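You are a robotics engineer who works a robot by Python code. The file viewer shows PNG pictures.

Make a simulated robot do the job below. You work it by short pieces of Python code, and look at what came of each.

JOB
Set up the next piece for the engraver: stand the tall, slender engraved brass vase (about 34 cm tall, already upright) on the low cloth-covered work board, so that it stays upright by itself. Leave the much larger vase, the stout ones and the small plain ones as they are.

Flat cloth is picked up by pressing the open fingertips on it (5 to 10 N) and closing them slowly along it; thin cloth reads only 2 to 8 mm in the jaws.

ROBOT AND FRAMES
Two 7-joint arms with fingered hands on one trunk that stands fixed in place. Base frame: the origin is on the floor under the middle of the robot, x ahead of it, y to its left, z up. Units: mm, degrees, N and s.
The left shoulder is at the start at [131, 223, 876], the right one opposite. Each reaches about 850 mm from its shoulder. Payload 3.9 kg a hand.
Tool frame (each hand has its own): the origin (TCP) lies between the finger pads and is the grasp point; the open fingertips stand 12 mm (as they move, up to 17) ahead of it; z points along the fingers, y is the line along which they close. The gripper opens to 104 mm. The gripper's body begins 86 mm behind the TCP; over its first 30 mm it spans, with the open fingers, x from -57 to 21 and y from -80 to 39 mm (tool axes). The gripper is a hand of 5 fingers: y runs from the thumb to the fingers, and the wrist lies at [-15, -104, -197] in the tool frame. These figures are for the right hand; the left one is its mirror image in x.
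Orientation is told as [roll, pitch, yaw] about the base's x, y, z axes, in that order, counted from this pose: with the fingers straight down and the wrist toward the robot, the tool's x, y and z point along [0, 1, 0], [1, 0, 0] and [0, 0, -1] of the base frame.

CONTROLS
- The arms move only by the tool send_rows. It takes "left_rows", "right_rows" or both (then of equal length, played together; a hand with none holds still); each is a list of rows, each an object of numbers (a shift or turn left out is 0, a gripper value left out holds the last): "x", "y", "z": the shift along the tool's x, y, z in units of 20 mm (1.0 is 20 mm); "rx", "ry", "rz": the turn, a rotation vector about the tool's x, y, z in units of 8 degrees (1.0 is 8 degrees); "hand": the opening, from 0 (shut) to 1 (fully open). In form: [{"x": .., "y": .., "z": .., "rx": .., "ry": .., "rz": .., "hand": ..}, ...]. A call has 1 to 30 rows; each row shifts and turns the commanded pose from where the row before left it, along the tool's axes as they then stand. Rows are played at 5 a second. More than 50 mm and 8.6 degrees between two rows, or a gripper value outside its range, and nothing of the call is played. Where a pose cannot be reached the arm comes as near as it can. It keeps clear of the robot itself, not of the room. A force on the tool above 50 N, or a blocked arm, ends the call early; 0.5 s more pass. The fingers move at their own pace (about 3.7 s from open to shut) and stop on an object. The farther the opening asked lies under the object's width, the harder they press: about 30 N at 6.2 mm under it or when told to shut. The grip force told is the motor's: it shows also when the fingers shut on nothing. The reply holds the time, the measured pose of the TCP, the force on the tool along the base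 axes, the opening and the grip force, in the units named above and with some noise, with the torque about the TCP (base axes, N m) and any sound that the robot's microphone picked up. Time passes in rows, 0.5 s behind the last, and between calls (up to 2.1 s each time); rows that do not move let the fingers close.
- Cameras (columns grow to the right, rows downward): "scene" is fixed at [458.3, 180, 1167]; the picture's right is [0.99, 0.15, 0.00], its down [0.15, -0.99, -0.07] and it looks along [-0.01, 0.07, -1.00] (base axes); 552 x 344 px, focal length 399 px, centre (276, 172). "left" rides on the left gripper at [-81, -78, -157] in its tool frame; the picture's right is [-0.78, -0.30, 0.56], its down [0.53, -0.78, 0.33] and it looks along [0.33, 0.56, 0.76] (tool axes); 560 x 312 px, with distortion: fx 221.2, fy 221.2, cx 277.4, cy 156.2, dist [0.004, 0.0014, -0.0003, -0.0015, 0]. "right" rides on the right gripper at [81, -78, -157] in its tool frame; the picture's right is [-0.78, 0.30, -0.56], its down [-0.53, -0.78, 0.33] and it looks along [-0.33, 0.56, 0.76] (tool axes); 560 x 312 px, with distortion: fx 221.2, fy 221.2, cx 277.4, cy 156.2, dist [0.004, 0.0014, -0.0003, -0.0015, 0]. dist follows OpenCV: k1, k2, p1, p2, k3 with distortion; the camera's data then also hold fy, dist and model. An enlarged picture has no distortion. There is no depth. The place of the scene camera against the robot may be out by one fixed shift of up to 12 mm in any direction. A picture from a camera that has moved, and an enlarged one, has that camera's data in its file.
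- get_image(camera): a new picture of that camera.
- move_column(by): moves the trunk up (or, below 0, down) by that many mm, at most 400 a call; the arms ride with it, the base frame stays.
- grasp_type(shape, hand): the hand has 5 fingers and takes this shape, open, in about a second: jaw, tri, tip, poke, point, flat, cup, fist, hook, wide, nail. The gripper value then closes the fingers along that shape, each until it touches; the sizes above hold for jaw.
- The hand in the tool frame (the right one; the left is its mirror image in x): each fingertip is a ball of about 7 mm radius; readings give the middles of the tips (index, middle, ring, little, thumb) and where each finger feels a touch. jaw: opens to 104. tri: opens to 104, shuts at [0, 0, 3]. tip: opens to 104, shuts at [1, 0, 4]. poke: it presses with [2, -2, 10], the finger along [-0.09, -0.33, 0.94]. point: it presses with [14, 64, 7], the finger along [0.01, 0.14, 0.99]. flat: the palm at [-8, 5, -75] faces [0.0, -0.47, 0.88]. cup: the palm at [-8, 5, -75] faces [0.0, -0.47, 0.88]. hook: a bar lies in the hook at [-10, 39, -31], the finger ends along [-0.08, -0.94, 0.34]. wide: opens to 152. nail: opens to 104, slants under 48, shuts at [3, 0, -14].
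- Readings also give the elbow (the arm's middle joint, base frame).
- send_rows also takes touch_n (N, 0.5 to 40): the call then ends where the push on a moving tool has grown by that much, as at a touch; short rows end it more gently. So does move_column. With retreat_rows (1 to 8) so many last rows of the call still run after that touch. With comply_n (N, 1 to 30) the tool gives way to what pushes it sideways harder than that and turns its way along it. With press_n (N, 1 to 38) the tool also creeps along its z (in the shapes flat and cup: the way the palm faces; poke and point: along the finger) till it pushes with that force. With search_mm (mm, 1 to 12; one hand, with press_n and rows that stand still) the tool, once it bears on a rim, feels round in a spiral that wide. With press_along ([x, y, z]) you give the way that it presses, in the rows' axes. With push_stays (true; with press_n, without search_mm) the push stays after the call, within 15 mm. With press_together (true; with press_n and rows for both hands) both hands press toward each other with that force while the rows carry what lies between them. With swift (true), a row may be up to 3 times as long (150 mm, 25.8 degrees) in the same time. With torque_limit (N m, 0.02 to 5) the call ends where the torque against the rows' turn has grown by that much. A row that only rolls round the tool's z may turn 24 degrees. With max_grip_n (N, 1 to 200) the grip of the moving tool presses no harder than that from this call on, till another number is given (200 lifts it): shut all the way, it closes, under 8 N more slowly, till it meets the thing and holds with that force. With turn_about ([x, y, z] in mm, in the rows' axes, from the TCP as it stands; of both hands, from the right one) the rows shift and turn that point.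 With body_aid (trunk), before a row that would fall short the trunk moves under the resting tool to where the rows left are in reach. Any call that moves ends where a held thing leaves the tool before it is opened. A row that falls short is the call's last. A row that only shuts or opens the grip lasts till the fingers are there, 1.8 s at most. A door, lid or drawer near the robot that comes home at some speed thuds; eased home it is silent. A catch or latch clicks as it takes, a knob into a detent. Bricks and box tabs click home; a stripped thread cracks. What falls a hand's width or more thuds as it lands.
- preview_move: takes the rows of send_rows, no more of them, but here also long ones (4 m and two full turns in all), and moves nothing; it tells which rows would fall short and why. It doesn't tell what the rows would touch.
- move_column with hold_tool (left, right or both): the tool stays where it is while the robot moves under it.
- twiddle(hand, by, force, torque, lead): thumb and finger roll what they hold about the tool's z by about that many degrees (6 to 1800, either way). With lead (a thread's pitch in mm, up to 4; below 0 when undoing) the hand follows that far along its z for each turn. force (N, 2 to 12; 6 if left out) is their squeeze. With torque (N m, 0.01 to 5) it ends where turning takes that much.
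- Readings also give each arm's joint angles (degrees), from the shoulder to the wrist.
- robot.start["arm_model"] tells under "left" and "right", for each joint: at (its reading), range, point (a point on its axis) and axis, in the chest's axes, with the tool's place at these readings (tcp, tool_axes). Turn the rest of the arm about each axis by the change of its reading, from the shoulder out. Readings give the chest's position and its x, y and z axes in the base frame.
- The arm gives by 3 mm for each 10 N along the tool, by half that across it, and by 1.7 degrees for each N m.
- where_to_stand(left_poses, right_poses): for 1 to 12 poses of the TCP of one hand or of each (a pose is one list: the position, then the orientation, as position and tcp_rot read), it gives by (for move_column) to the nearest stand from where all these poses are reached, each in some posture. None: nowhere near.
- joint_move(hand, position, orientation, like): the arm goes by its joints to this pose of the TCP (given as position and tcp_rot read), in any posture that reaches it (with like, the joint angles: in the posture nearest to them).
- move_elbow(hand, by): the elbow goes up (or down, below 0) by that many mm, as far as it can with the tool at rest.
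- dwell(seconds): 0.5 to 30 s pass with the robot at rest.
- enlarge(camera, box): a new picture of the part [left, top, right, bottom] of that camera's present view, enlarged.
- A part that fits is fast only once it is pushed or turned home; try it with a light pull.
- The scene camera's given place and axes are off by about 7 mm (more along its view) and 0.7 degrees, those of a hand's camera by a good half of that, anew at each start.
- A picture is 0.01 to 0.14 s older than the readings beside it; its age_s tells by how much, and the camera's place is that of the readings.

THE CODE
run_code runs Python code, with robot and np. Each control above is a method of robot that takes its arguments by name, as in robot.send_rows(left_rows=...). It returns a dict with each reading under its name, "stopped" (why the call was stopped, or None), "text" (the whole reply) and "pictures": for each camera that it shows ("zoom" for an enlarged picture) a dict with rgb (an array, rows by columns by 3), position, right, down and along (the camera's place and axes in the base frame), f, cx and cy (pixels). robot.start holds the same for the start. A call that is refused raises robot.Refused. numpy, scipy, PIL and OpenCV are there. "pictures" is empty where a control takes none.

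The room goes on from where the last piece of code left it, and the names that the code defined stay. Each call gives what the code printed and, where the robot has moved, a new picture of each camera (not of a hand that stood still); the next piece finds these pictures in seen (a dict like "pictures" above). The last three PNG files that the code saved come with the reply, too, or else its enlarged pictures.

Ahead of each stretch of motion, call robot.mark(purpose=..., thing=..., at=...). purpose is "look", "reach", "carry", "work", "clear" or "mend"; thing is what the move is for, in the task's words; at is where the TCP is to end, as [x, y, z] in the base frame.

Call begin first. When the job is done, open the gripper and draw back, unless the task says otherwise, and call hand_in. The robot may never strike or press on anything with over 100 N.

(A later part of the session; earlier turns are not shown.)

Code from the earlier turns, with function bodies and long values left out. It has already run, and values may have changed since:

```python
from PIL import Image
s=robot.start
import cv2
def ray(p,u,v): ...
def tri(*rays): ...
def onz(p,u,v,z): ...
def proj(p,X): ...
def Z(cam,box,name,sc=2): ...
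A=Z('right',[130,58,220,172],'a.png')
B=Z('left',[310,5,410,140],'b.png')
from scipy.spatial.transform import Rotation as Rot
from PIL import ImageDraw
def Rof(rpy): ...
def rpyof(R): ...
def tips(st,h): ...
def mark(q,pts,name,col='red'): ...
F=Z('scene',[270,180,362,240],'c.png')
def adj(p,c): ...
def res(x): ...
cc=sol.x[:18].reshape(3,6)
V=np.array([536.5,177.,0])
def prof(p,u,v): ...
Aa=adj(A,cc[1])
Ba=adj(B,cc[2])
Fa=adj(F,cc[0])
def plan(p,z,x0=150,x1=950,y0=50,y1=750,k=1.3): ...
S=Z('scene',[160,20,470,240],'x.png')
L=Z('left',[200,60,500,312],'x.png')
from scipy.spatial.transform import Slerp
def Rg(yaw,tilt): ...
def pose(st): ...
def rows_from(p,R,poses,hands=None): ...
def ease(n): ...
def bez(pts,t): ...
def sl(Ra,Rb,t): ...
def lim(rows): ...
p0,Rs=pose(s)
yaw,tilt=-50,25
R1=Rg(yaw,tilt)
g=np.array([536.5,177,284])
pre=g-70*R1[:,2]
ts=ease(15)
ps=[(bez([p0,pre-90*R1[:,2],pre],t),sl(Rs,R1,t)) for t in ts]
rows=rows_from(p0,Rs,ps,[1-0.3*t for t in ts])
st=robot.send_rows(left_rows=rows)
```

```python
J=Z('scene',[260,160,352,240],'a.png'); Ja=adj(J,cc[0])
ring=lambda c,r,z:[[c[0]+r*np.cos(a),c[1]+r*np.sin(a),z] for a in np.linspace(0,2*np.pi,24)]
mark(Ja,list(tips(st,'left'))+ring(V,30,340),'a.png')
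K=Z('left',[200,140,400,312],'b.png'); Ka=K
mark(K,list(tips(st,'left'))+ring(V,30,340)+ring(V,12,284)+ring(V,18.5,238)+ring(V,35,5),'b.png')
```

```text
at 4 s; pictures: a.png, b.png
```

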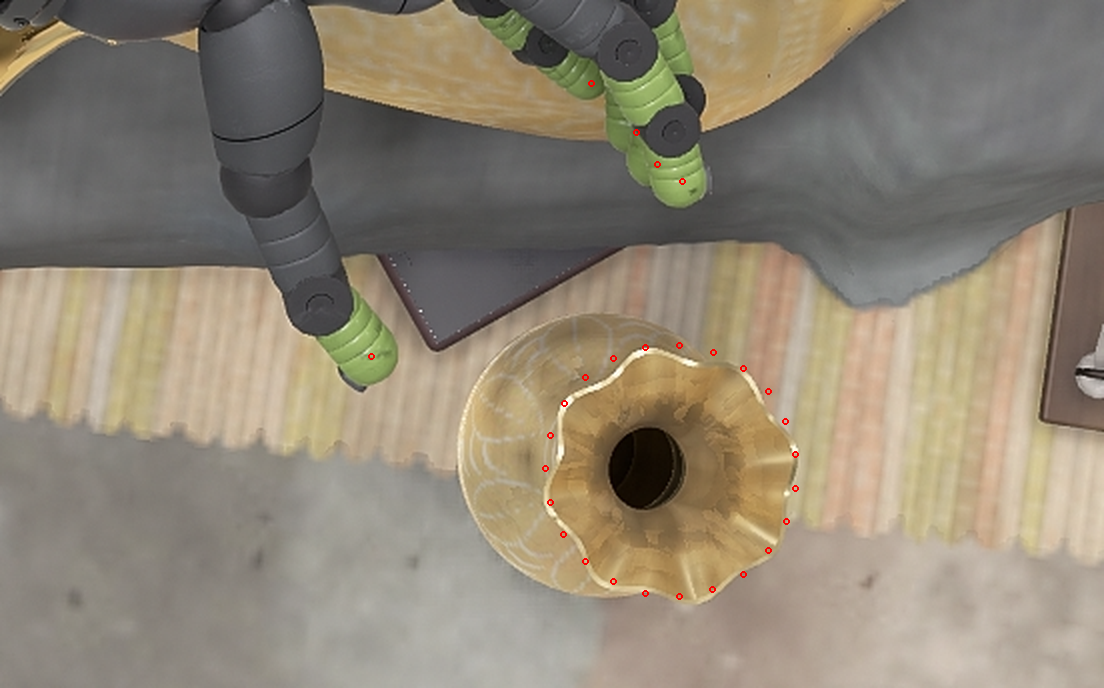

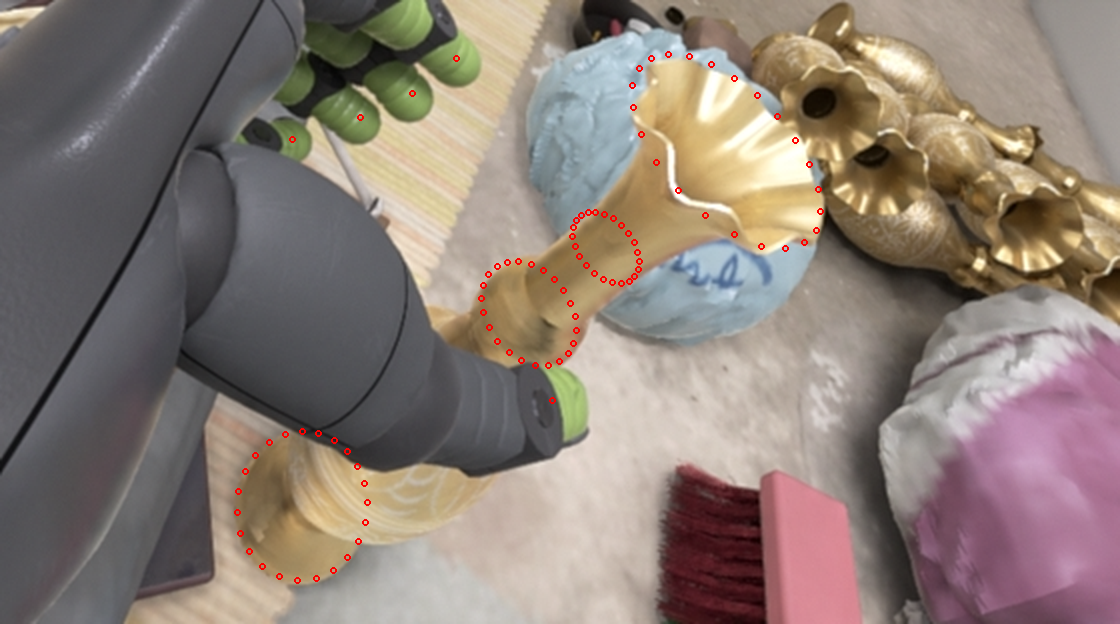

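```python
g=np.array([537.,176.6,284])-0.5*R1[:,2]
ts=ease(7)
ps=[(pre+(g-pre)*t,R1) for t in ts]
rows=rows_from(pre,R1,ps,[0.7-0.22*t for t in ts])+[{'hand':0.14},{},{}]
st=robot.send_rows(left_rows=rows); print(st['text'])
K=Z('left',[170,80,400,280],'b.png')
J=Z('scene',[260,160,352,240],'a.png')
```

```text
t: 8.0
left_position: [536.0, 175.7, 286.2]
left_tcp_rot: [-64.8, -0.2, 39.8]
left_contact_force: [0.6, 0.3, 0.1]
left_mean force: [0.88, 0.64, -0.12]
left_torque: [0.06, -0.06, -0.03]
left_gripper_width: 17.7
left_finger_force: 19.1
left_shape: jaw
left_fingertips: [[-6.2, 17.4, 4.3], [10.9, 18.3, 3.4], [27.6, 14.0, -0.4], [43.0, 12.7, -12.4], [-0.7, -18.5, 1.9]]
left_touch: [[-6.1, 12.3, 2.7], [11.3, 13.4, 3.7], [25.1, 10.9, 5.0], -, [-0.3, -12.5, 2.2]]
left_joint angles: [23.7, 22.5, -37.5, 62.8, 57.9, 24.5, 45.6]
left_elbow: [139.4, 335.0, 569.2]
right_position: [366.4, 41.9, 492.8]
right_tcp_rot: [0.0, 0.1, -0.1]
right_contact_force: [0.1, -0.5, -0.7]
right_mean force: [-0.12, 0.11, -0.19]
right_torque: [0.03, 0.01, -0.02]
right_gripper_width: 103.6
right_finger_force: 0.0
right_shape: jaw
right_fingertips: [[6.6, 57.8, 2.7], [-11.4, 58.3, 4.5], [-27.9, 59.1, 0.1], [-42.9, 57.2, -19.0], [-0.2, -58.8, 2.1]]
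right_joint angles: [11.5, -7.7, -53.0, 123.0, -42.2, -90.3, 36.2]
right_elbow: [65.3, -160.3, 558.9]
left joints allow a turn about the tool's z of: [40.0, -10.0]
trunk travel left (down, up): [-35.0, 356.0]
chest position: [95.2, 1.5, 892.8]
chest axes: [[0.902, -0.0005, -0.4316], [0.0, 1.0, -0.0013], [0.4316, 0.0011, 0.902]]
at 8 s; pictures: scene, left, b.png, a.png
```

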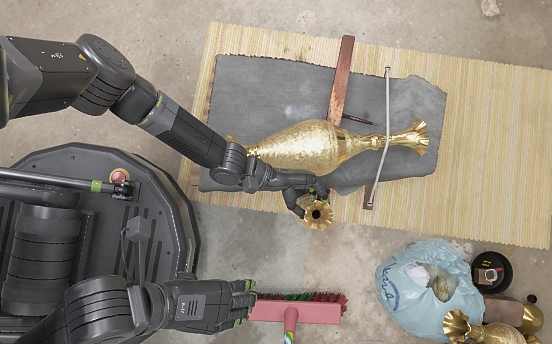

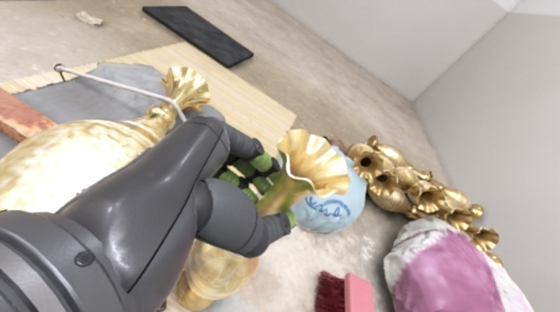

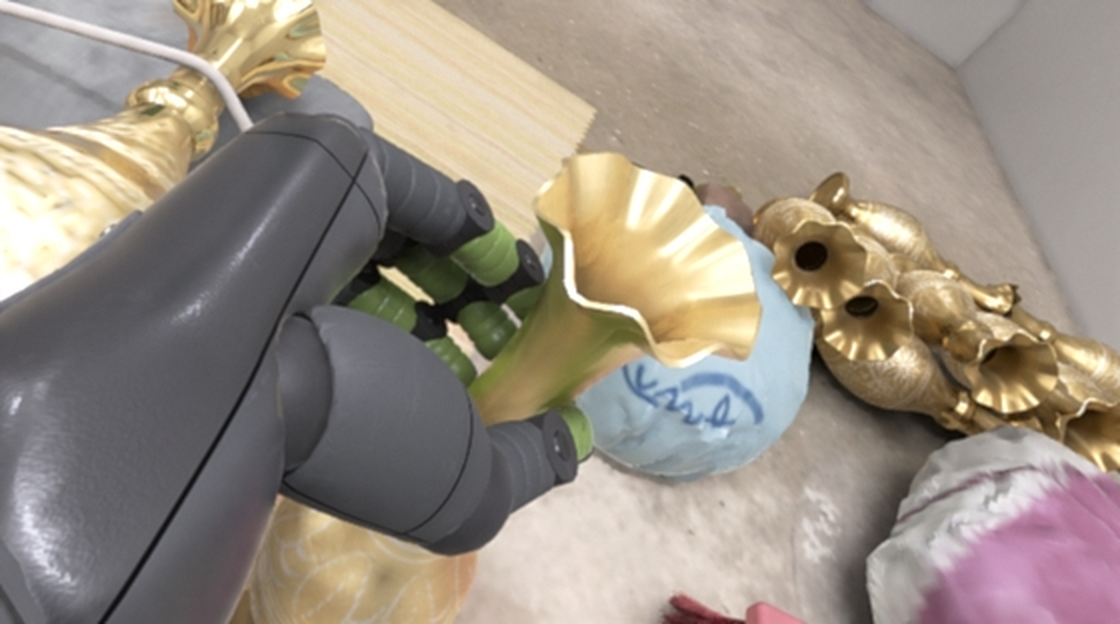

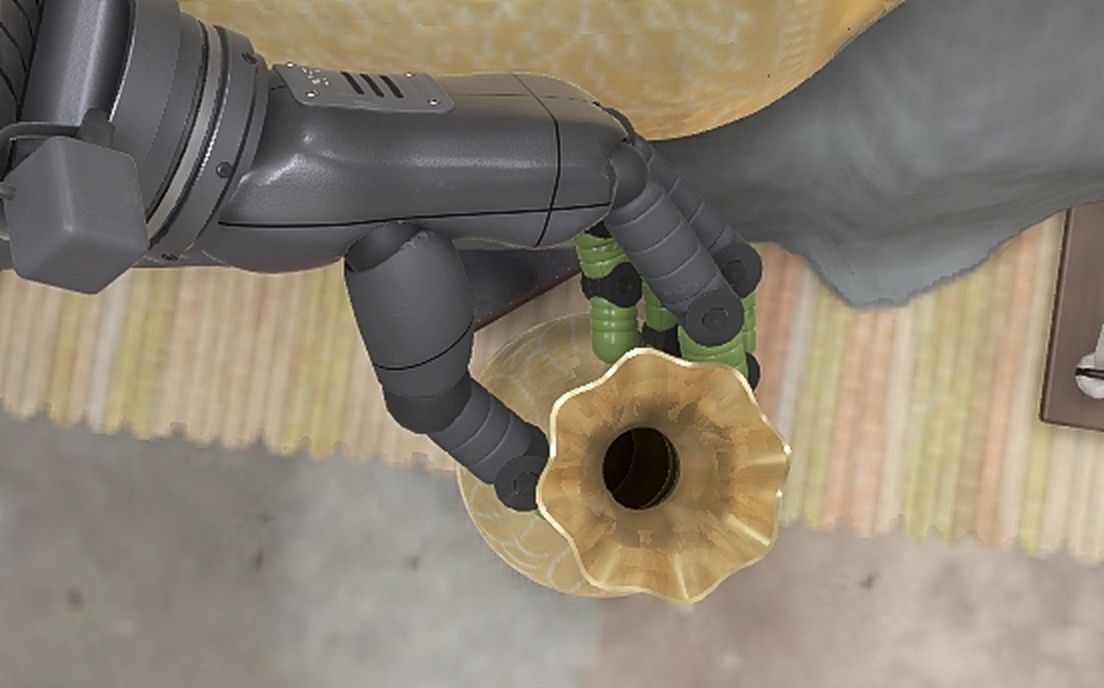

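```python
stg=st; Kg=K
top=np.array([525.,200,560])
R2=Rg(-5,25); dest=np.array([375.,488,366])
Rt=Rg(-46,25)
ts=ease(14)
ps=[(bez([g,g+[0,0,100],g+[0,0,200],g+[0,0,250],top],t),Rg(-50+4*t**3,25)) for t in ts]
ts2=ease(20)
above=dest+[0,0,30]
ps2=[(bez([top,top+[-60,110,60],dest+[0,0,290],above],t),Rg(-46+41*min(1,t/0.85),25)) for t in ts2]
for q,_ in ps2: print(q.round(),round(q[2]-286))
rows=rows_from(g,R1,ps); print(lim(rows),lim(rows_from(top,Rt,ps2)))
pv=robot.preview_move(left_rows=rows_from(g,R1,ps[1::2]+ps2+[(dest-[0,0,15],R2)]))['text']; print(pv)
if pv.startswith('every row'):
    robot.mark(purpose='carry',thing='tall slender engraved brass vase',at=dest.tolist())
    st=robot.send_rows(left_rows=rows); print(st['text'])
```

```text
[524. 202. 561.] 275
[520. 209. 565.] 279
[514. 221. 571.] 285
[505. 236. 578.] 292
[495. 256. 585.] 299
[483. 278. 593.] 307
[470. 304. 599.] 313
[456. 331. 603.] 317
[441. 358. 603.] 317
[428. 385. 598.] 312
[415. 410. 588.] 302
[403. 433. 572.] 286
[394. 451. 551.] 265
[386. 466. 526.] 240
[381. 476. 497.] 211
[378. 483. 468.] 182
[376. 486. 440.] 154
[375. 488. 417.] 131
[375. 488. 402.] 116
[375. 488. 396.] 110
(np.float64(34.8522867483871), np.float64(0.682344517554516)) (np.float64(31.08982865679724), np.float64(3.6055882352941246))
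every row is in reach
left fingertips at the last pose, as now bent (base frame): [[382.0, 503.0, 356.0], [375.0, 505.0, 341.0], [364.0, 502.0, 328.0], [347.0, 502.0, 319.0], [375.0, 469.0, 352.0]]
t: 11.5
left_position: [522.6, 197.9, 560.1]
left_tcp_rot: [-64.8, 0.1, 43.7]
left_contact_force: [-0.4, 0.0, -3.6]
left_torque: [0.03, 0.01, -0.03]
left_gripper_width: 19.0
left_finger_force: 21.3
left_shape: jaw
left_fingertips: [[-4.9, 16.9, 4.0], [10.9, 18.3, 3.4], [26.6, 13.3, 0.2], [43.0, 12.7, -12.4], [1.0, -17.9, 1.8]]
left_touch: [[-5.0, 13.4, 2.3], [11.1, 13.5, 3.9], [24.8, 10.4, 4.1], -, [1.4, -13.8, 2.5]]
left_joint angles: [2.8, 4.7, 5.1, 128.6, 18.5, -36.8, 62.0]
left_elbow: [23.6, 250.1, 565.9]
right_position: [366.5, 41.9, 492.7]
right_tcp_rot: [0.0, 0.1, -0.1]
right_contact_force: [-0.2, 0.1, 0.6]
right_torque: [-0.01, -0.01, 0.03]
right_gripper_width: 103.6
right_finger_force: 0.0
right_shape: jaw
right_fingertips: [[6.6, 57.8, 2.7], [-11.4, 58.3, 4.5], [-27.9, 59.1, 0.1], [-42.9, 57.2, -19.0], [-0.2, -58.8, 2.1]]
right_joint angles: [11.5, -7.7, -53.0, 122.9, -42.2, -90.3, 36.2]
right_elbow: [65.3, -160.3, 558.9]
left joints allow a turn about the tool's z of: [310.0, -30.0]
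trunk travel left (down, up): [-35.0, 356.0]
chest position: [95.2, 1.4, 892.9]
chest axes: [[0.9021, -0.0005, -0.4315], [0.0, 1.0, -0.0011], [0.4315, 0.001, 0.9021]]
at 11 s; pictures: scene, left
```

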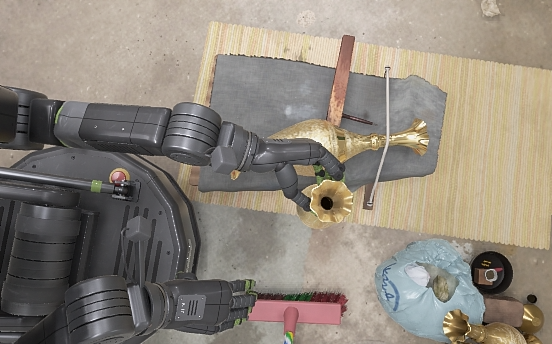

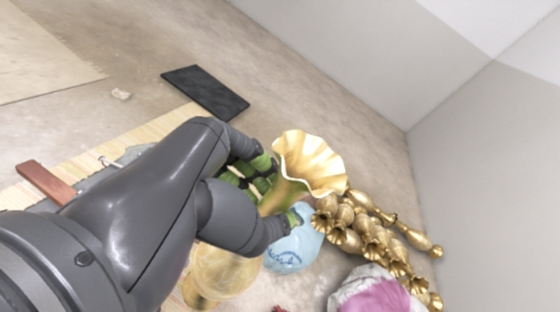

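```python
pg,Rgm=pose(stg); pn,Rn=pose(st)
def mv(pts): return [(pn+Rn@Rgm.T@(np.array(X)-pg)) for X in pts]
V=np.array([537,176.6,0])
model=ring(V,30,340)+ring(V,42,138)+ring(V,35,5)
J=Z('scene',[285,165,377,240],'a.png'); Ja=adj(J,cc[0]); mark(Ja,mv(model),'a.png')
K=Z('left',[150,110,400,312],'b.png'); mark(K,mv(model),'b.png')
M=Z('right',[0,0,300,170],'c.png'); Ma=adj(M,cc[1]); mark(Ma,mv(model),'c.png')
```

```text
at 11 s; pictures: a.png, b.png, c.png
```

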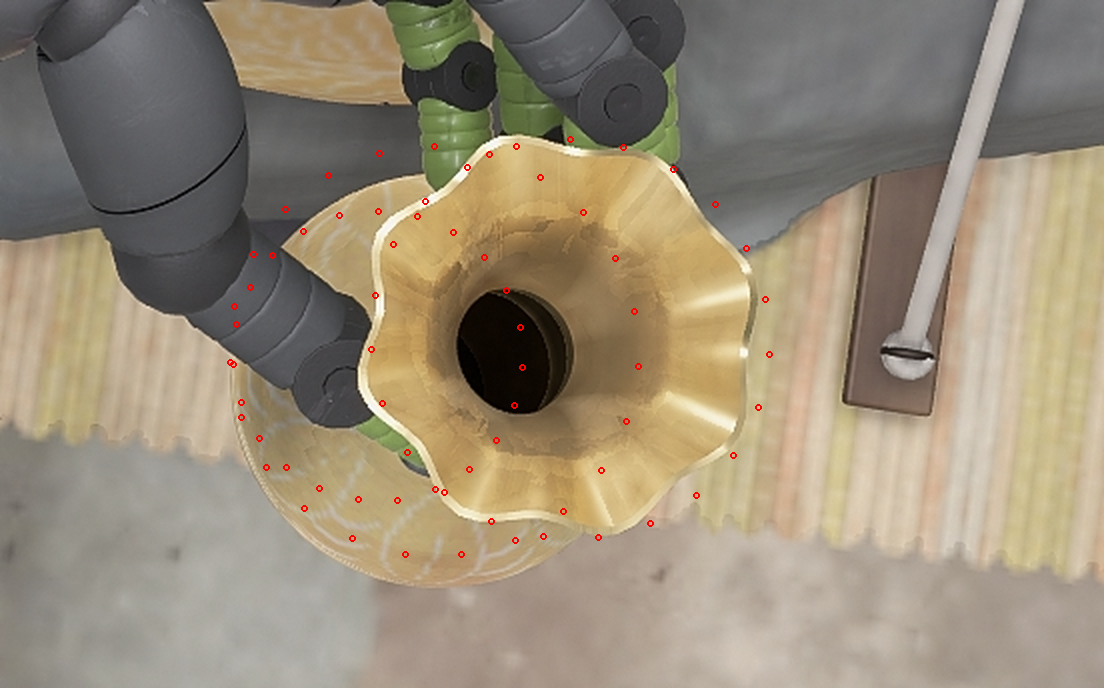

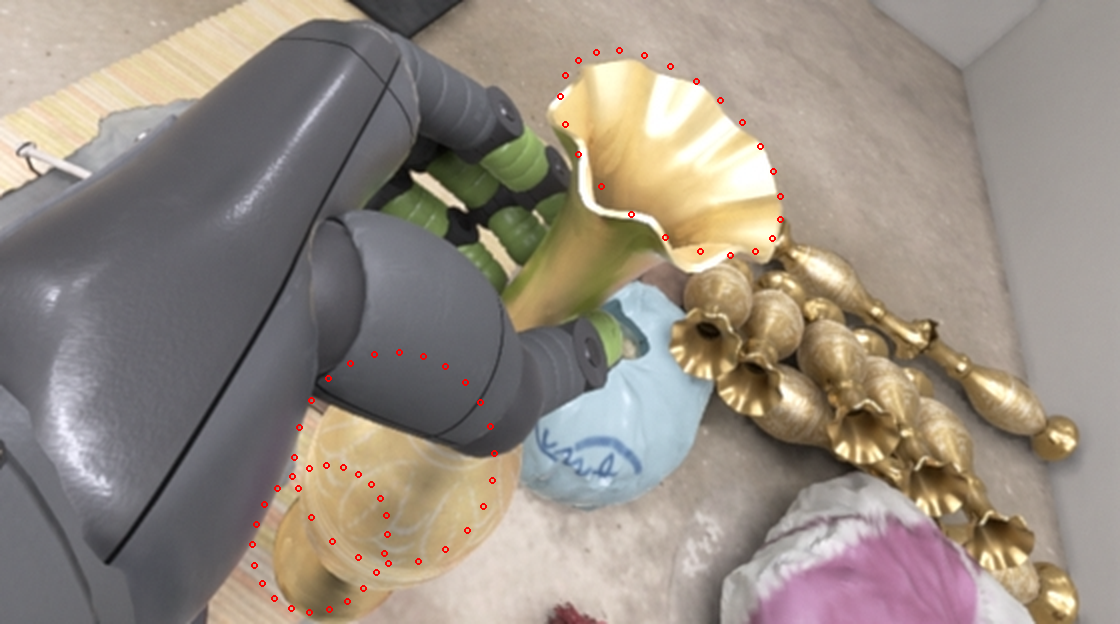

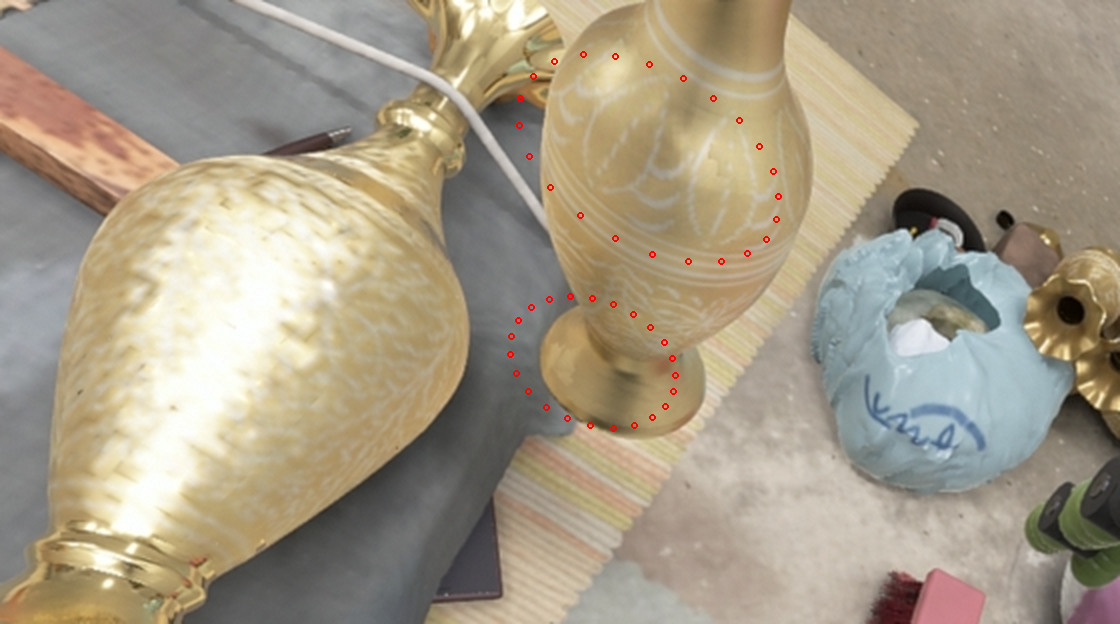

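```python
foot=onz(Ma,*(proj(Ma,mv([V+[0,0,5]])[0])+[30,9]),mv([V+[0,0,5]])[0][2]-1)
foot2=onz(K,*(proj(K,mv([V+[0,0,5]])[0])+[21,10]),foot[2])
belly=onz(Ja,437,380,pn[2]-148); rim=onz(Ja,556,335,pn[2]+53)
print(foot,foot2,belly,rim,pn, mv([V+[0,0,5],V+[0,0,138],V+[0,0,340]]))
for q in (foot,foot2,belly):
    a=rim-q; print(np.degrees(a[:2]/a[2]))
```

```text
[528.2 186.  277.9] [524.7 185.4 277.9] [524.4 192.5 412.1] [521.6 199.3 613.1] [522.6 197.9 560.1] [array([522.47199433, 197.8486956 , 278.89681548]), array([522.97545649, 198.3298145 , 411.89499235]), array([523.74011332, 199.06053643, 613.89222339])]
[-1.12813886  2.27337073]
[-0.5298834  2.3759288]
[-0.79815016  1.93836468]
at 11 s; pictures: none, as the robot has not moved
```

```python
ax=np.array([np.radians(-0.8),np.radians(2.2),1]); ax/=np.linalg.norm(ax)
Cr=Rot.from_rotvec(np.cross(ax,[0,0,1]))
def Rc(t): return (Rot.from_euler('z',41*t,degrees=True)*Rot.from_rotvec(Cr.as_rotvec()*t)).as_matrix()@Rt
above=dest+[0,0,25]
ps2=[(bez([top,top+[-60,110,60],dest+[0,0,290],above],t),Rc(min(1,t/0.85))) for t in ease(22)]
rows=rows_from(top,Rt,ps2); print(lim(rows))
pv=robot.preview_move(left_rows=rows)['text']; print(pv)
if pv.startswith('every row'):
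    st=robot.send_rows(left_rows=rows); print(st['text'])
    cmd=(above,Rc(1))
```

```text
(np.float64(28.498943741740412), np.float64(3.2850412505185784))
every row is in reach
left fingertips at the last pose, as now bent (base frame): [[382.0, 503.0, 396.0], [374.0, 505.0, 381.0], [363.0, 501.0, 369.0], [345.0, 503.0, 360.0], [374.0, 468.0, 391.0]]
t: 16.2
left_position: [373.5, 485.7, 392.2]
left_tcp_rot: [-62.7, -1.0, 84.8]
left_contact_force: [0.7, 0.2, -4.6]
left_torque: [0.02, 0.05, 0.0]
left_gripper_width: 19.0
left_finger_force: 20.9
left_shape: jaw
left_fingertips: [[-4.9, 16.9, 4.0], [10.9, 18.3, 3.4], [26.6, 13.3, 0.2], [43.0, 12.7, -12.4], [-0.5, -18.3, 3.3]]
left_touch: [[-5.2, 13.2, 2.0], [11.5, 13.3, 4.1], [23.6, 9.8, 4.8], -, [0.1, -12.4, 1.9]]
left_joint angles: [-8.6, -0.4, 33.0, 97.7, 7.0, 0.2, 83.8]
left_elbow: [-38.1, 233.2, 595.5]
right_position: [366.3, 42.0, 492.9]
right_tcp_rot: [0.0, 0.1, -0.1]
right_contact_force: [0.0, 0.2, -0.2]
right_torque: [-0.04, -0.04, 0.0]
right_gripper_width: 103.6
right_finger_force: 0.0
right_shape: jaw
right_fingertips: [[6.6, 57.8, 2.7], [-11.4, 58.3, 4.5], [-27.9, 59.1, 0.1], [-42.9, 57.2, -19.0], [-0.2, -58.8, 2.1]]
right_joint angles: [11.6, -7.8, -53.0, 123.1, -42.2, -90.4, 36.1]
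right_elbow: [65.3, -160.3, 558.9]
left joints allow a turn about the tool's z of: [300.0, -170.0]
trunk travel left (down, up): [-35.0, 356.0]
chest position: [94.8, 1.9, 892.4]
chest axes: [[0.902, -0.0008, -0.4318], [0.0, 1.0, -0.0017], [0.4318, 0.0016, 0.902]]
at 16 s; pictures: scene, left
```

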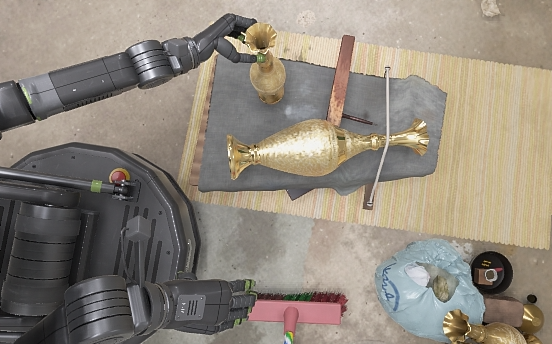

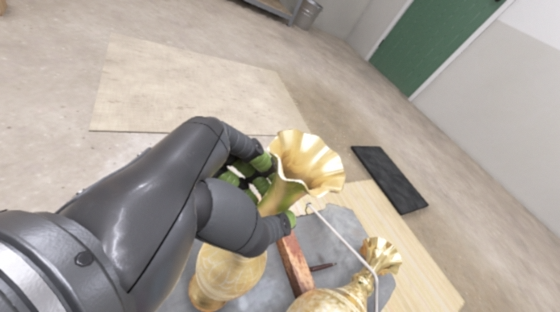

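```python
pn,Rn=pose(st); zb=pn[2]-287
model=ring(pn,30,zb+340)+ring(pn,42,zb+138)+ring(pn,35,zb+5)
J=Z('scene',[210,15,330,115],'a.png'); Ja=adj(J,cc[0]); mark(Ja,model,'a.png')
K=Z('left',[150,110,400,312],'b.png'); mark(K,model,'b.png')
```

```text
at 16 s; pictures: a.png, b.png
```

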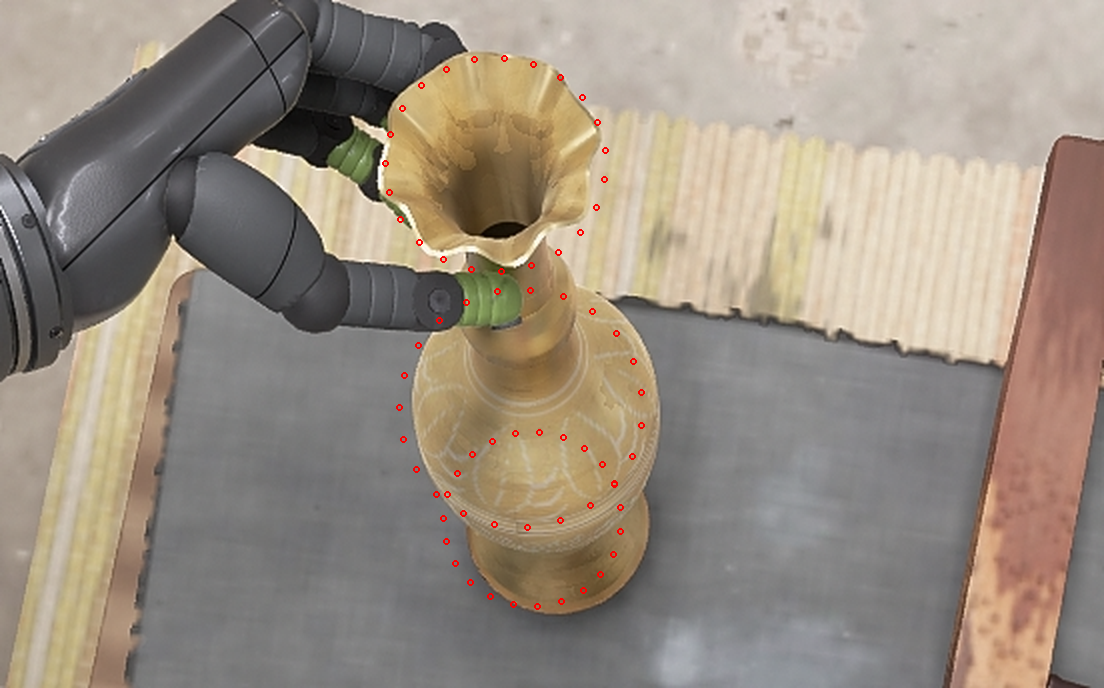

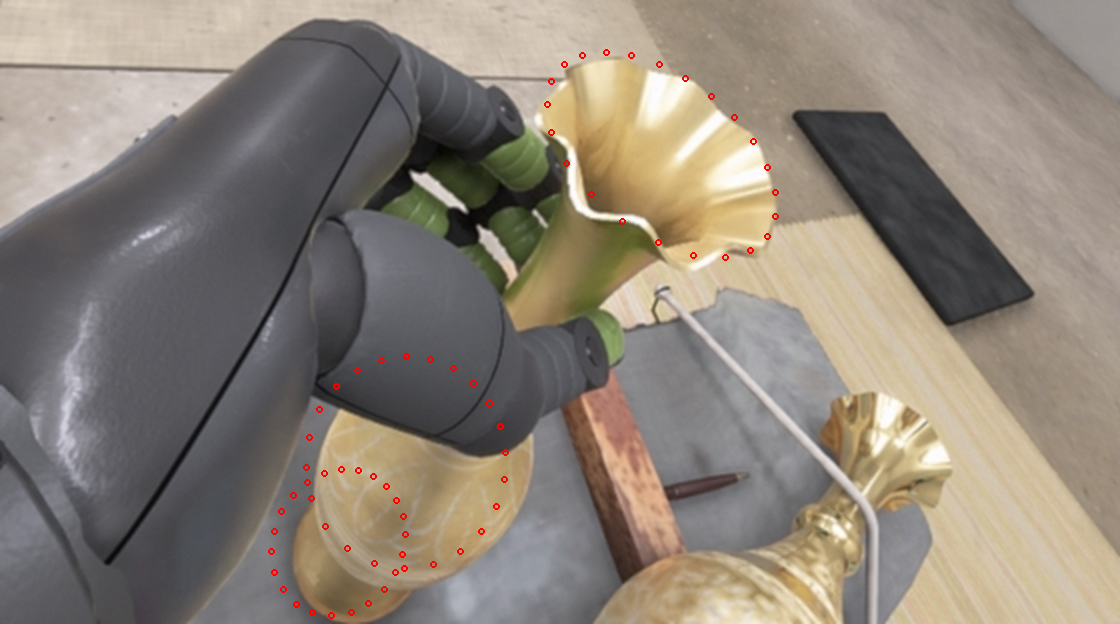

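```python
pa,Ra=cmd
Rb=Rot.from_euler('y',2.1,degrees=True).as_matrix()@Ra
dz=np.cumsum([3,4,4,3,2.5]+[2]*12)
ps=[(pa-[0,0,d],sl(Ra,Rb,(i+1)/4)) for i,d in enumerate(dz)]
robot.mark(purpose='carry',thing='tall slender engraved brass vase',at=dest.tolist())
st=robot.send_rows(left_rows=rows_from(pa,Ra,ps),touch_n=3.5); print(st['text'])
pn,Rn=pose(st); zb=pn[2]-287
model=ring(pn,30,zb+340)+ring(pn,42,zb+138)+ring(pn,35,zb+5)
J=Z('scene',[210,15,330,115],'a.png'); Ja=adj(J,cc[0]); mark(Ja,model,'a.png')
K=Z('left',[150,110,400,312],'b.png'); mark(K,model,'b.png')
```

```text
t: 19.0
left_position: [373.4, 486.4, 368.9]
left_tcp_rot: [-60.8, -0.7, 84.8]
left_contact_force: [0.6, -0.3, -1.3]
left_torque: [0.08, 0.06, 0.0]
left_gripper_width: 18.9
left_finger_force: 20.4
left_shape: jaw
left_fingertips: [[-5.8, 16.6, 3.5], [11.1, 16.2, 4.2], [28.4, 11.9, 0.8], [43.0, 12.7, -12.4], [-1.6, -17.9, 3.1]]
left_touch: [[-4.5, 12.9, 3.2], [10.9, 12.9, 3.8], [24.0, 9.4, 5.3], -, [-0.4, -14.1, 2.1]]
left_joint angles: [-6.7, -0.1, 32.8, 93.7, 6.4, 0.9, 82.6]
left_elbow: [-30.3, 234.3, 589.8]
right_position: [366.1, 42.0, 492.7]
right_tcp_rot: [0.0, 0.1, -0.1]
right_contact_force: [-0.5, 0.2, 0.0]
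right_torque: [-0.03, 0.0, -0.01]
right_gripper_width: 103.6
right_finger_force: 0.1
right_shape: jaw
right_fingertips: [[6.6, 57.8, 2.7], [-11.4, 58.3, 4.5], [-27.9, 59.1, 0.1], [-42.9, 57.2, -19.0], [-0.2, -58.8, 2.1]]
right_joint angles: [11.5, -7.8, -53.0, 123.0, -42.2, -90.4, 36.1]
right_elbow: [65.3, -160.3, 558.9]
left joints allow a turn about the tool's z of: [300.0, -180.0]
trunk travel left (down, up): [-35.0, 356.0]
chest position: [94.7, 1.7, 892.4]
chest axes: [[0.902, -0.0007, -0.4317], [0.0, 1.0, -0.0015], [0.4317, 0.0014, 0.902]]
stopped in row 11 (left hand): the force on the tool changed by as much as was asked; the commanded pose now lies on the row's line, as far along as the tool got
at 19 s; pictures: scene, left, a.png, b.png
```

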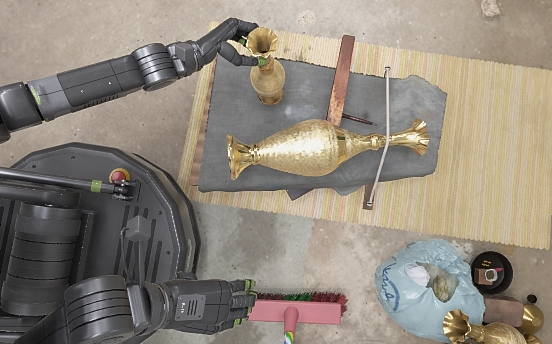

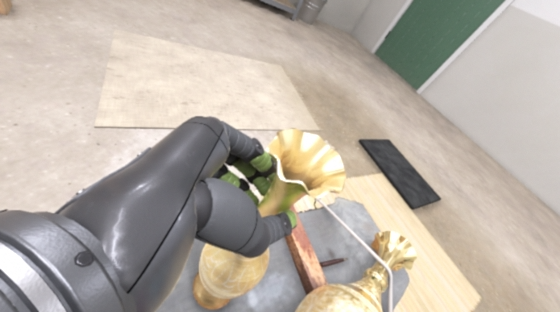

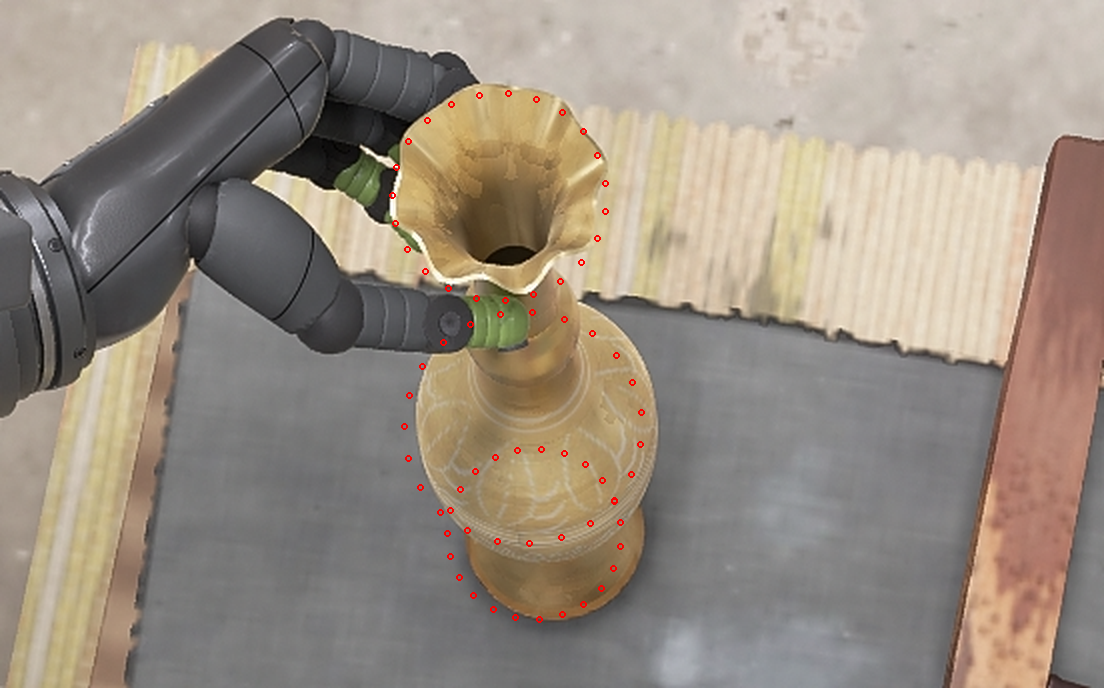

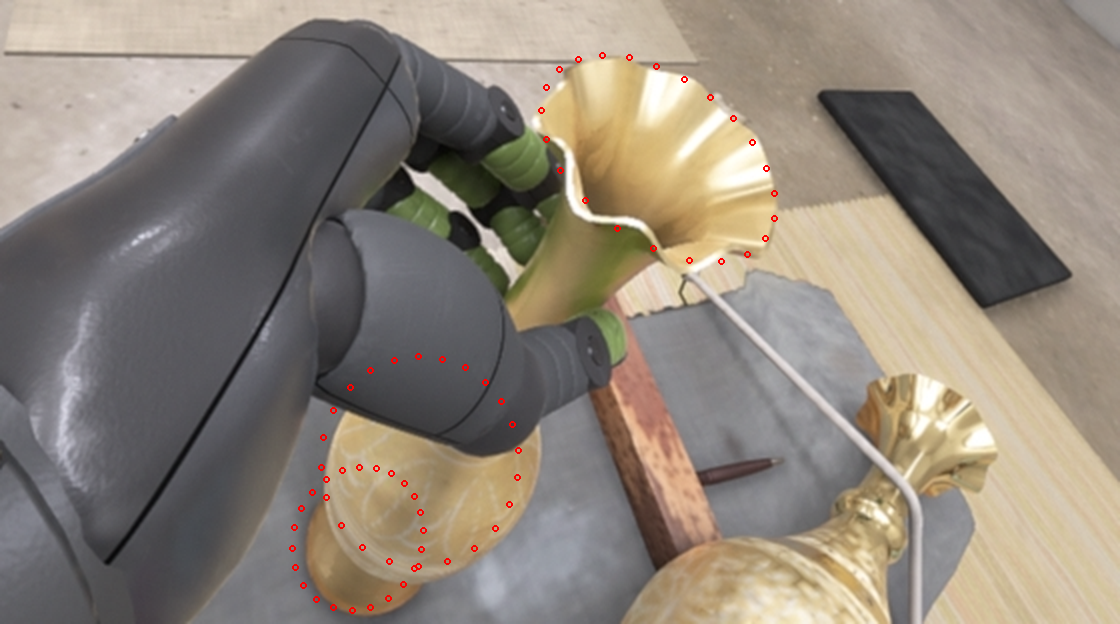

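```python
pn,Rn=pose(st)
ps=[(pn+np.array([7.5,0.5,-1.3])*t,Rn) for t in ease(3)]
robot.mark(purpose='carry',thing='tall slender engraved brass vase',at=ps[-1][0].tolist())
st=robot.send_rows(left_rows=rows_from(pn,Rn,ps)); print(st['text'][:520])
pn,Rn=pose(st); zb=83
model=ring(pn,30,zb+340)+ring(pn,42,zb+138)+ring(pn,35,zb+5)
J=Z('scene',[210,15,330,115],'a.png'); Ja=adj(J,cc[0]); mark(Ja,model,'a.png')
K=Z('left',[150,110,400,312],'b.png'); mark(K,model,'b.png')
```

```text
t: 19.8
left_position: [380.6, 487.3, 368.8]
left_tcp_rot: [-60.8, -0.7, 84.8]
left_contact_force: [-1.0, -0.3, -0.1]
left_torque: [0.01, 0.0, 0.02]
left_gripper_width: 18.9
left_finger_force: 20.4
left_shape: jaw
left_fingertips: [[-4.5, 17.4, 4.3], [11.1, 16.2, 4.2], [27.4, 12.0, 0.2], [43.0, 12.7, -12.4], [0.1, -18.4, 3.1]]
left_touch: [[-4.9, 13.5, 3.5], [10.8, 12.7, 4.0], [24.0, 10.4, 6.7], -, [0.4, -13.6, 1.8]]
left_joint angles: [-5.6, 0.0, 32.8, 93.2, 6.3, 0.5, 82.2]
left_elbow: [-26.7, 233.9, 587.2]
right_
at 20 s; pictures: scene, left, a.png, b.png
```

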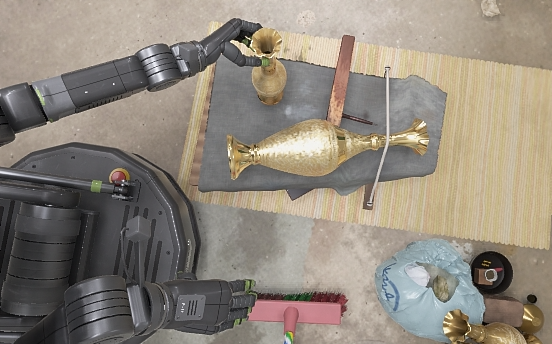

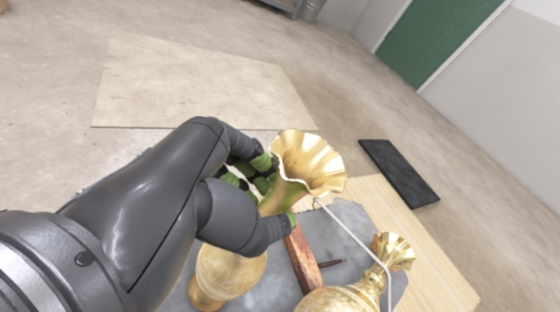

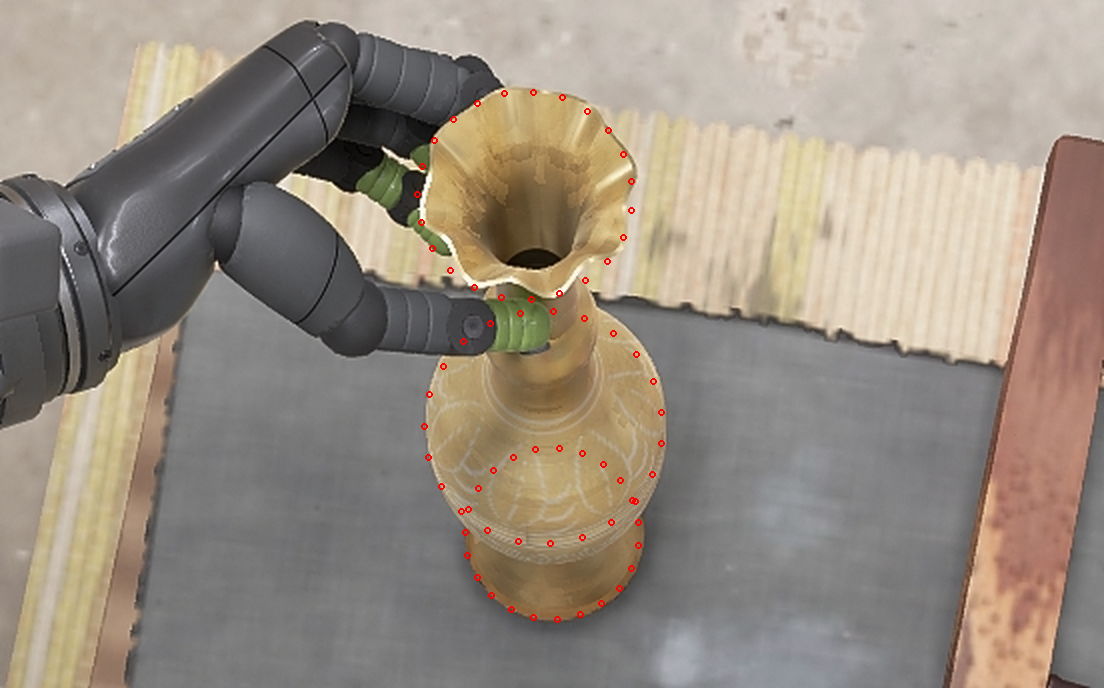

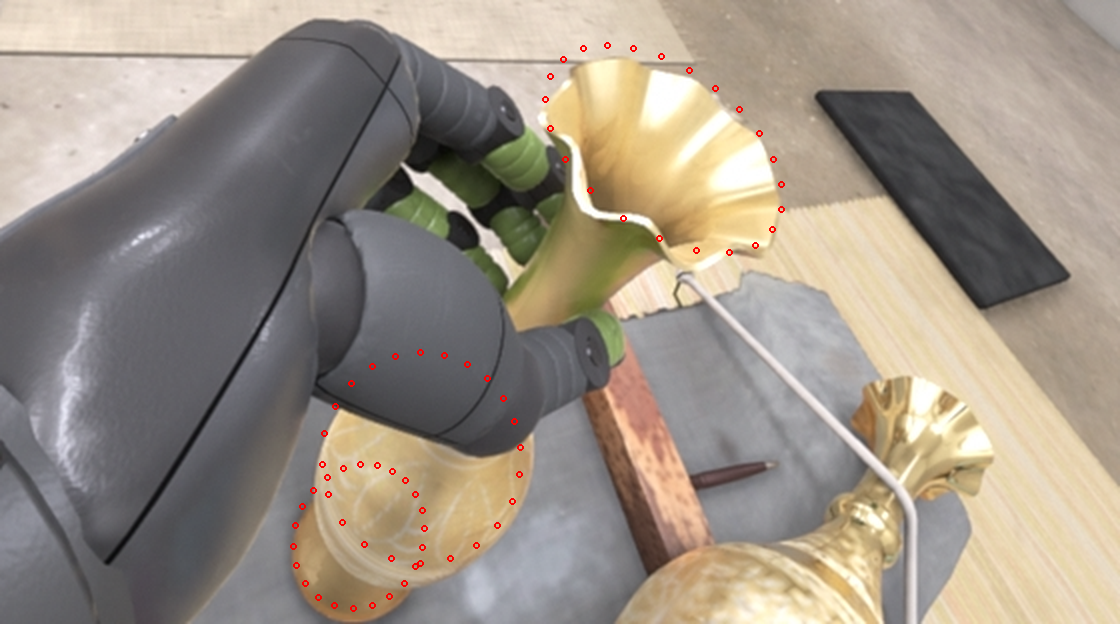

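```python
end=pn-125*Rn[:,2]
ts=ease(9)
rows=[{'hand':0.25},{'hand':0.55}]+rows_from(pn,Rn,[(pn+(end-pn)*t,Rn) for t in ts],list(np.linspace(0.6,1,9)))
pv=robot.preview_move(left_rows=rows)['text']; print(pv)
if pv.startswith('every row'):
    robot.mark(purpose='clear',thing='tall slender engraved brass vase',at=end.tolist())
    st=robot.send_rows(left_rows=rows); print(st['text'][:520])
    J=Z('scene',[210,15,330,115],'a.png'); Ja=adj(J,cc[0]); mark(Ja,model,'a.png')
    S2=Z('scene',[160,20,470,240],'b.png')
    Image.blend(Image.fromarray(S['rgb']),Image.fromarray(S2['rgb']),0.5).save('c.png')
```

```text
every row is in reach
left fingertips at the last pose, as now bent (base frame): [[281.0, 512.0, 432.0], [273.0, 513.0, 418.0], [261.0, 510.0, 405.0], [243.0, 512.0, 398.0], [274.0, 478.0, 428.0]]
t: 23.6
left_position: [272.7, 497.7, 429.7]
left_tcp_rot: [-61.0, -0.7, 84.7]
left_contact_force: [0.3, 0.6, 0.1]
left_torque: [0.01, -0.02, 0.0]
left_gripper_width: 99.4
left_finger_force: 0.1
left_shape: jaw
left_fingertips: [[-5.9, 57.9, 2.9], [11.2, 59.2, 3.5], [27.7, 59.2, 0.7], [43.2, 56.7, -18.6], [0.0, -59.4, 2.2]]
left_joint angles: [-26.9, 1.1, 34.7, 106.3, 13.7, 4.5, 87.6]
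left_elbow: [-118.7, 239.4, 663.8]
right_position: [365.9, 42.0, 493.2]
right_tcp_rot: [0.0, 0.1, -0.1]
right_contact_force: [0.0, -
at 24 s; pictures: scene, left, a.png, b.png, c.png
```

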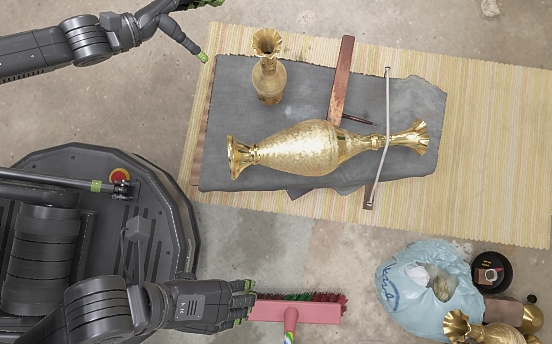

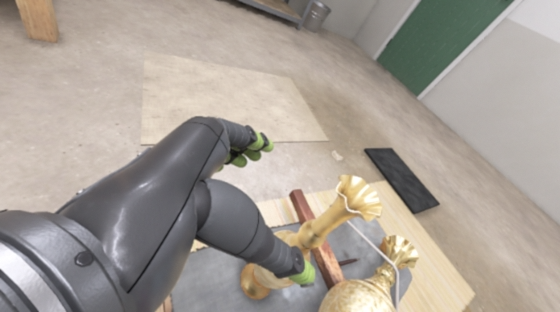

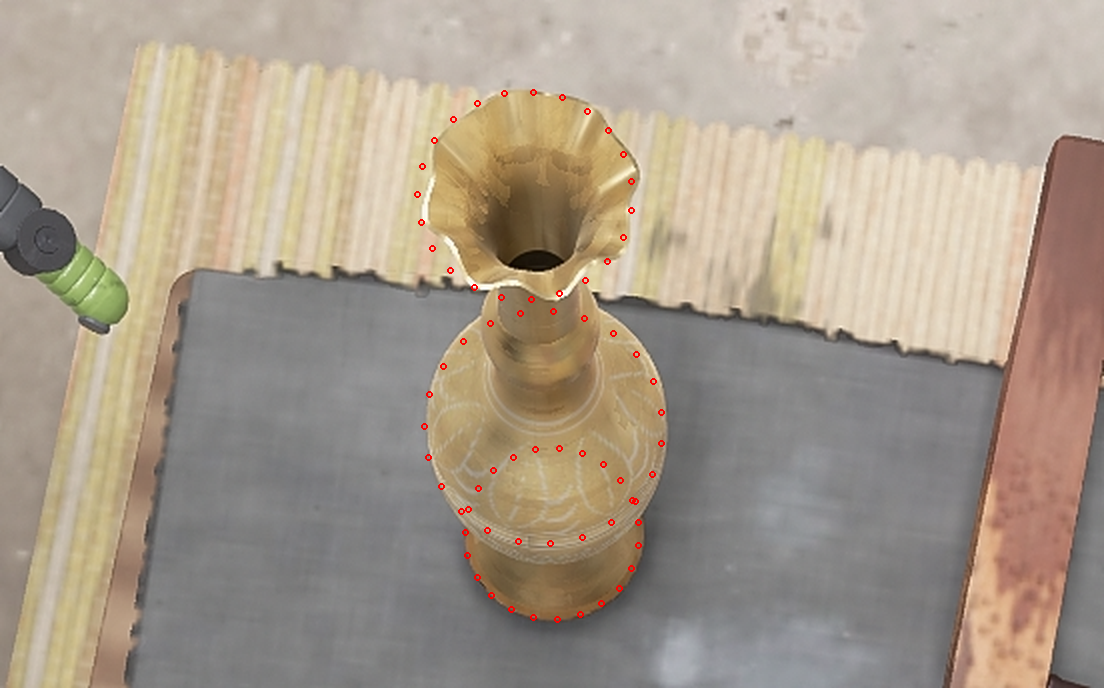

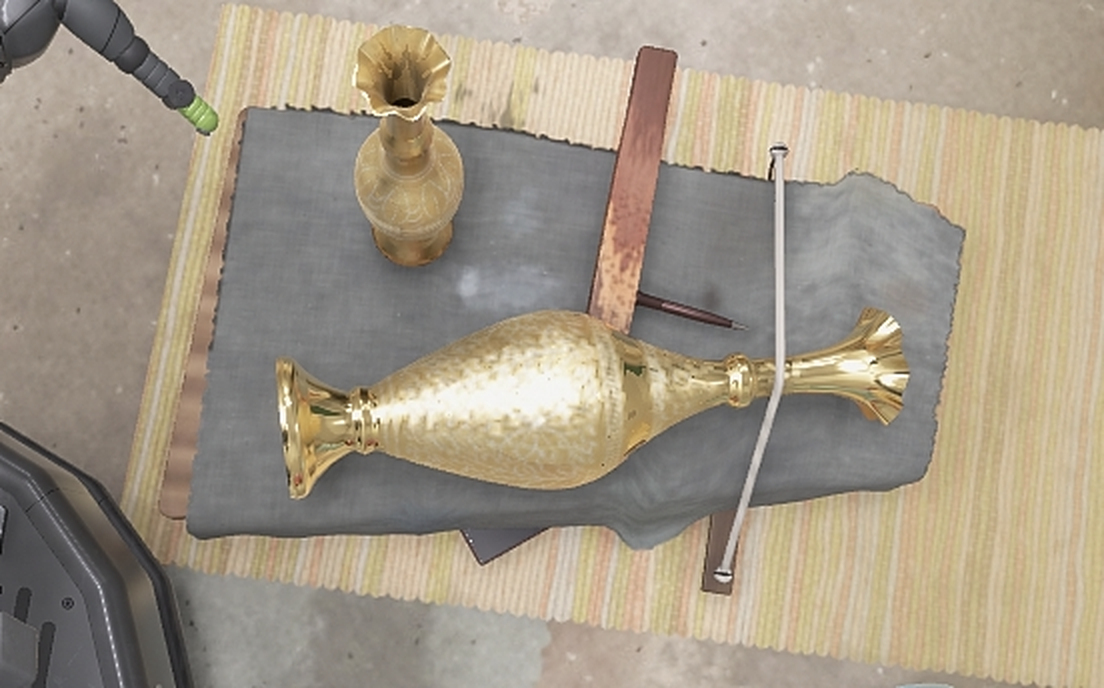

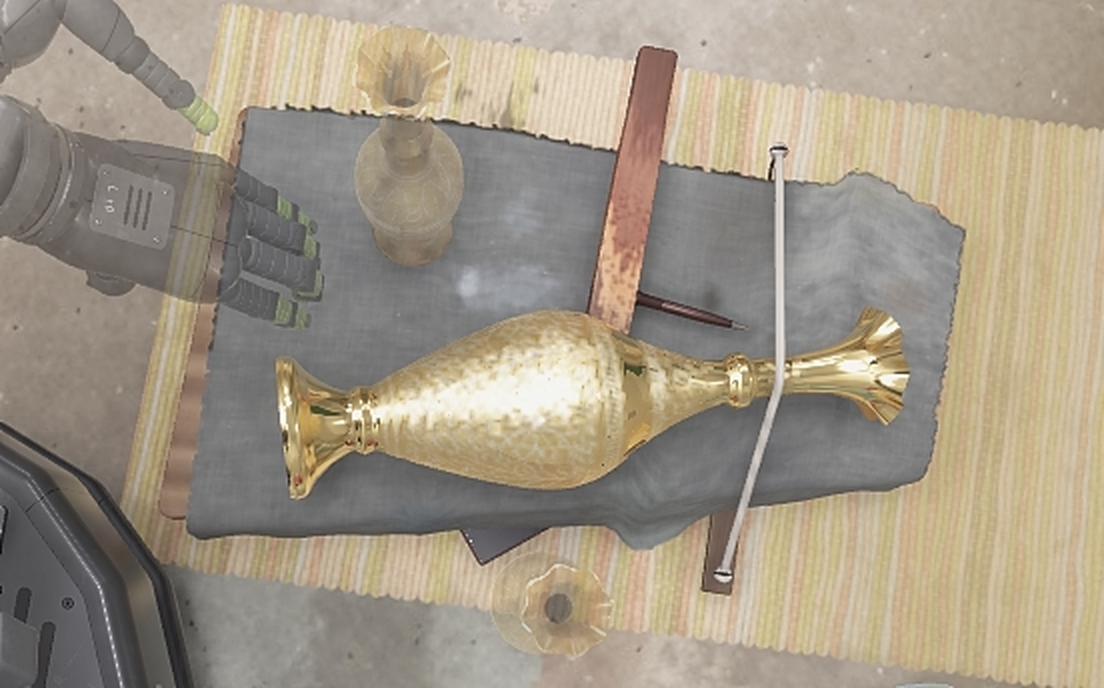

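Request:
hand_in()

```text
Handed in.
```

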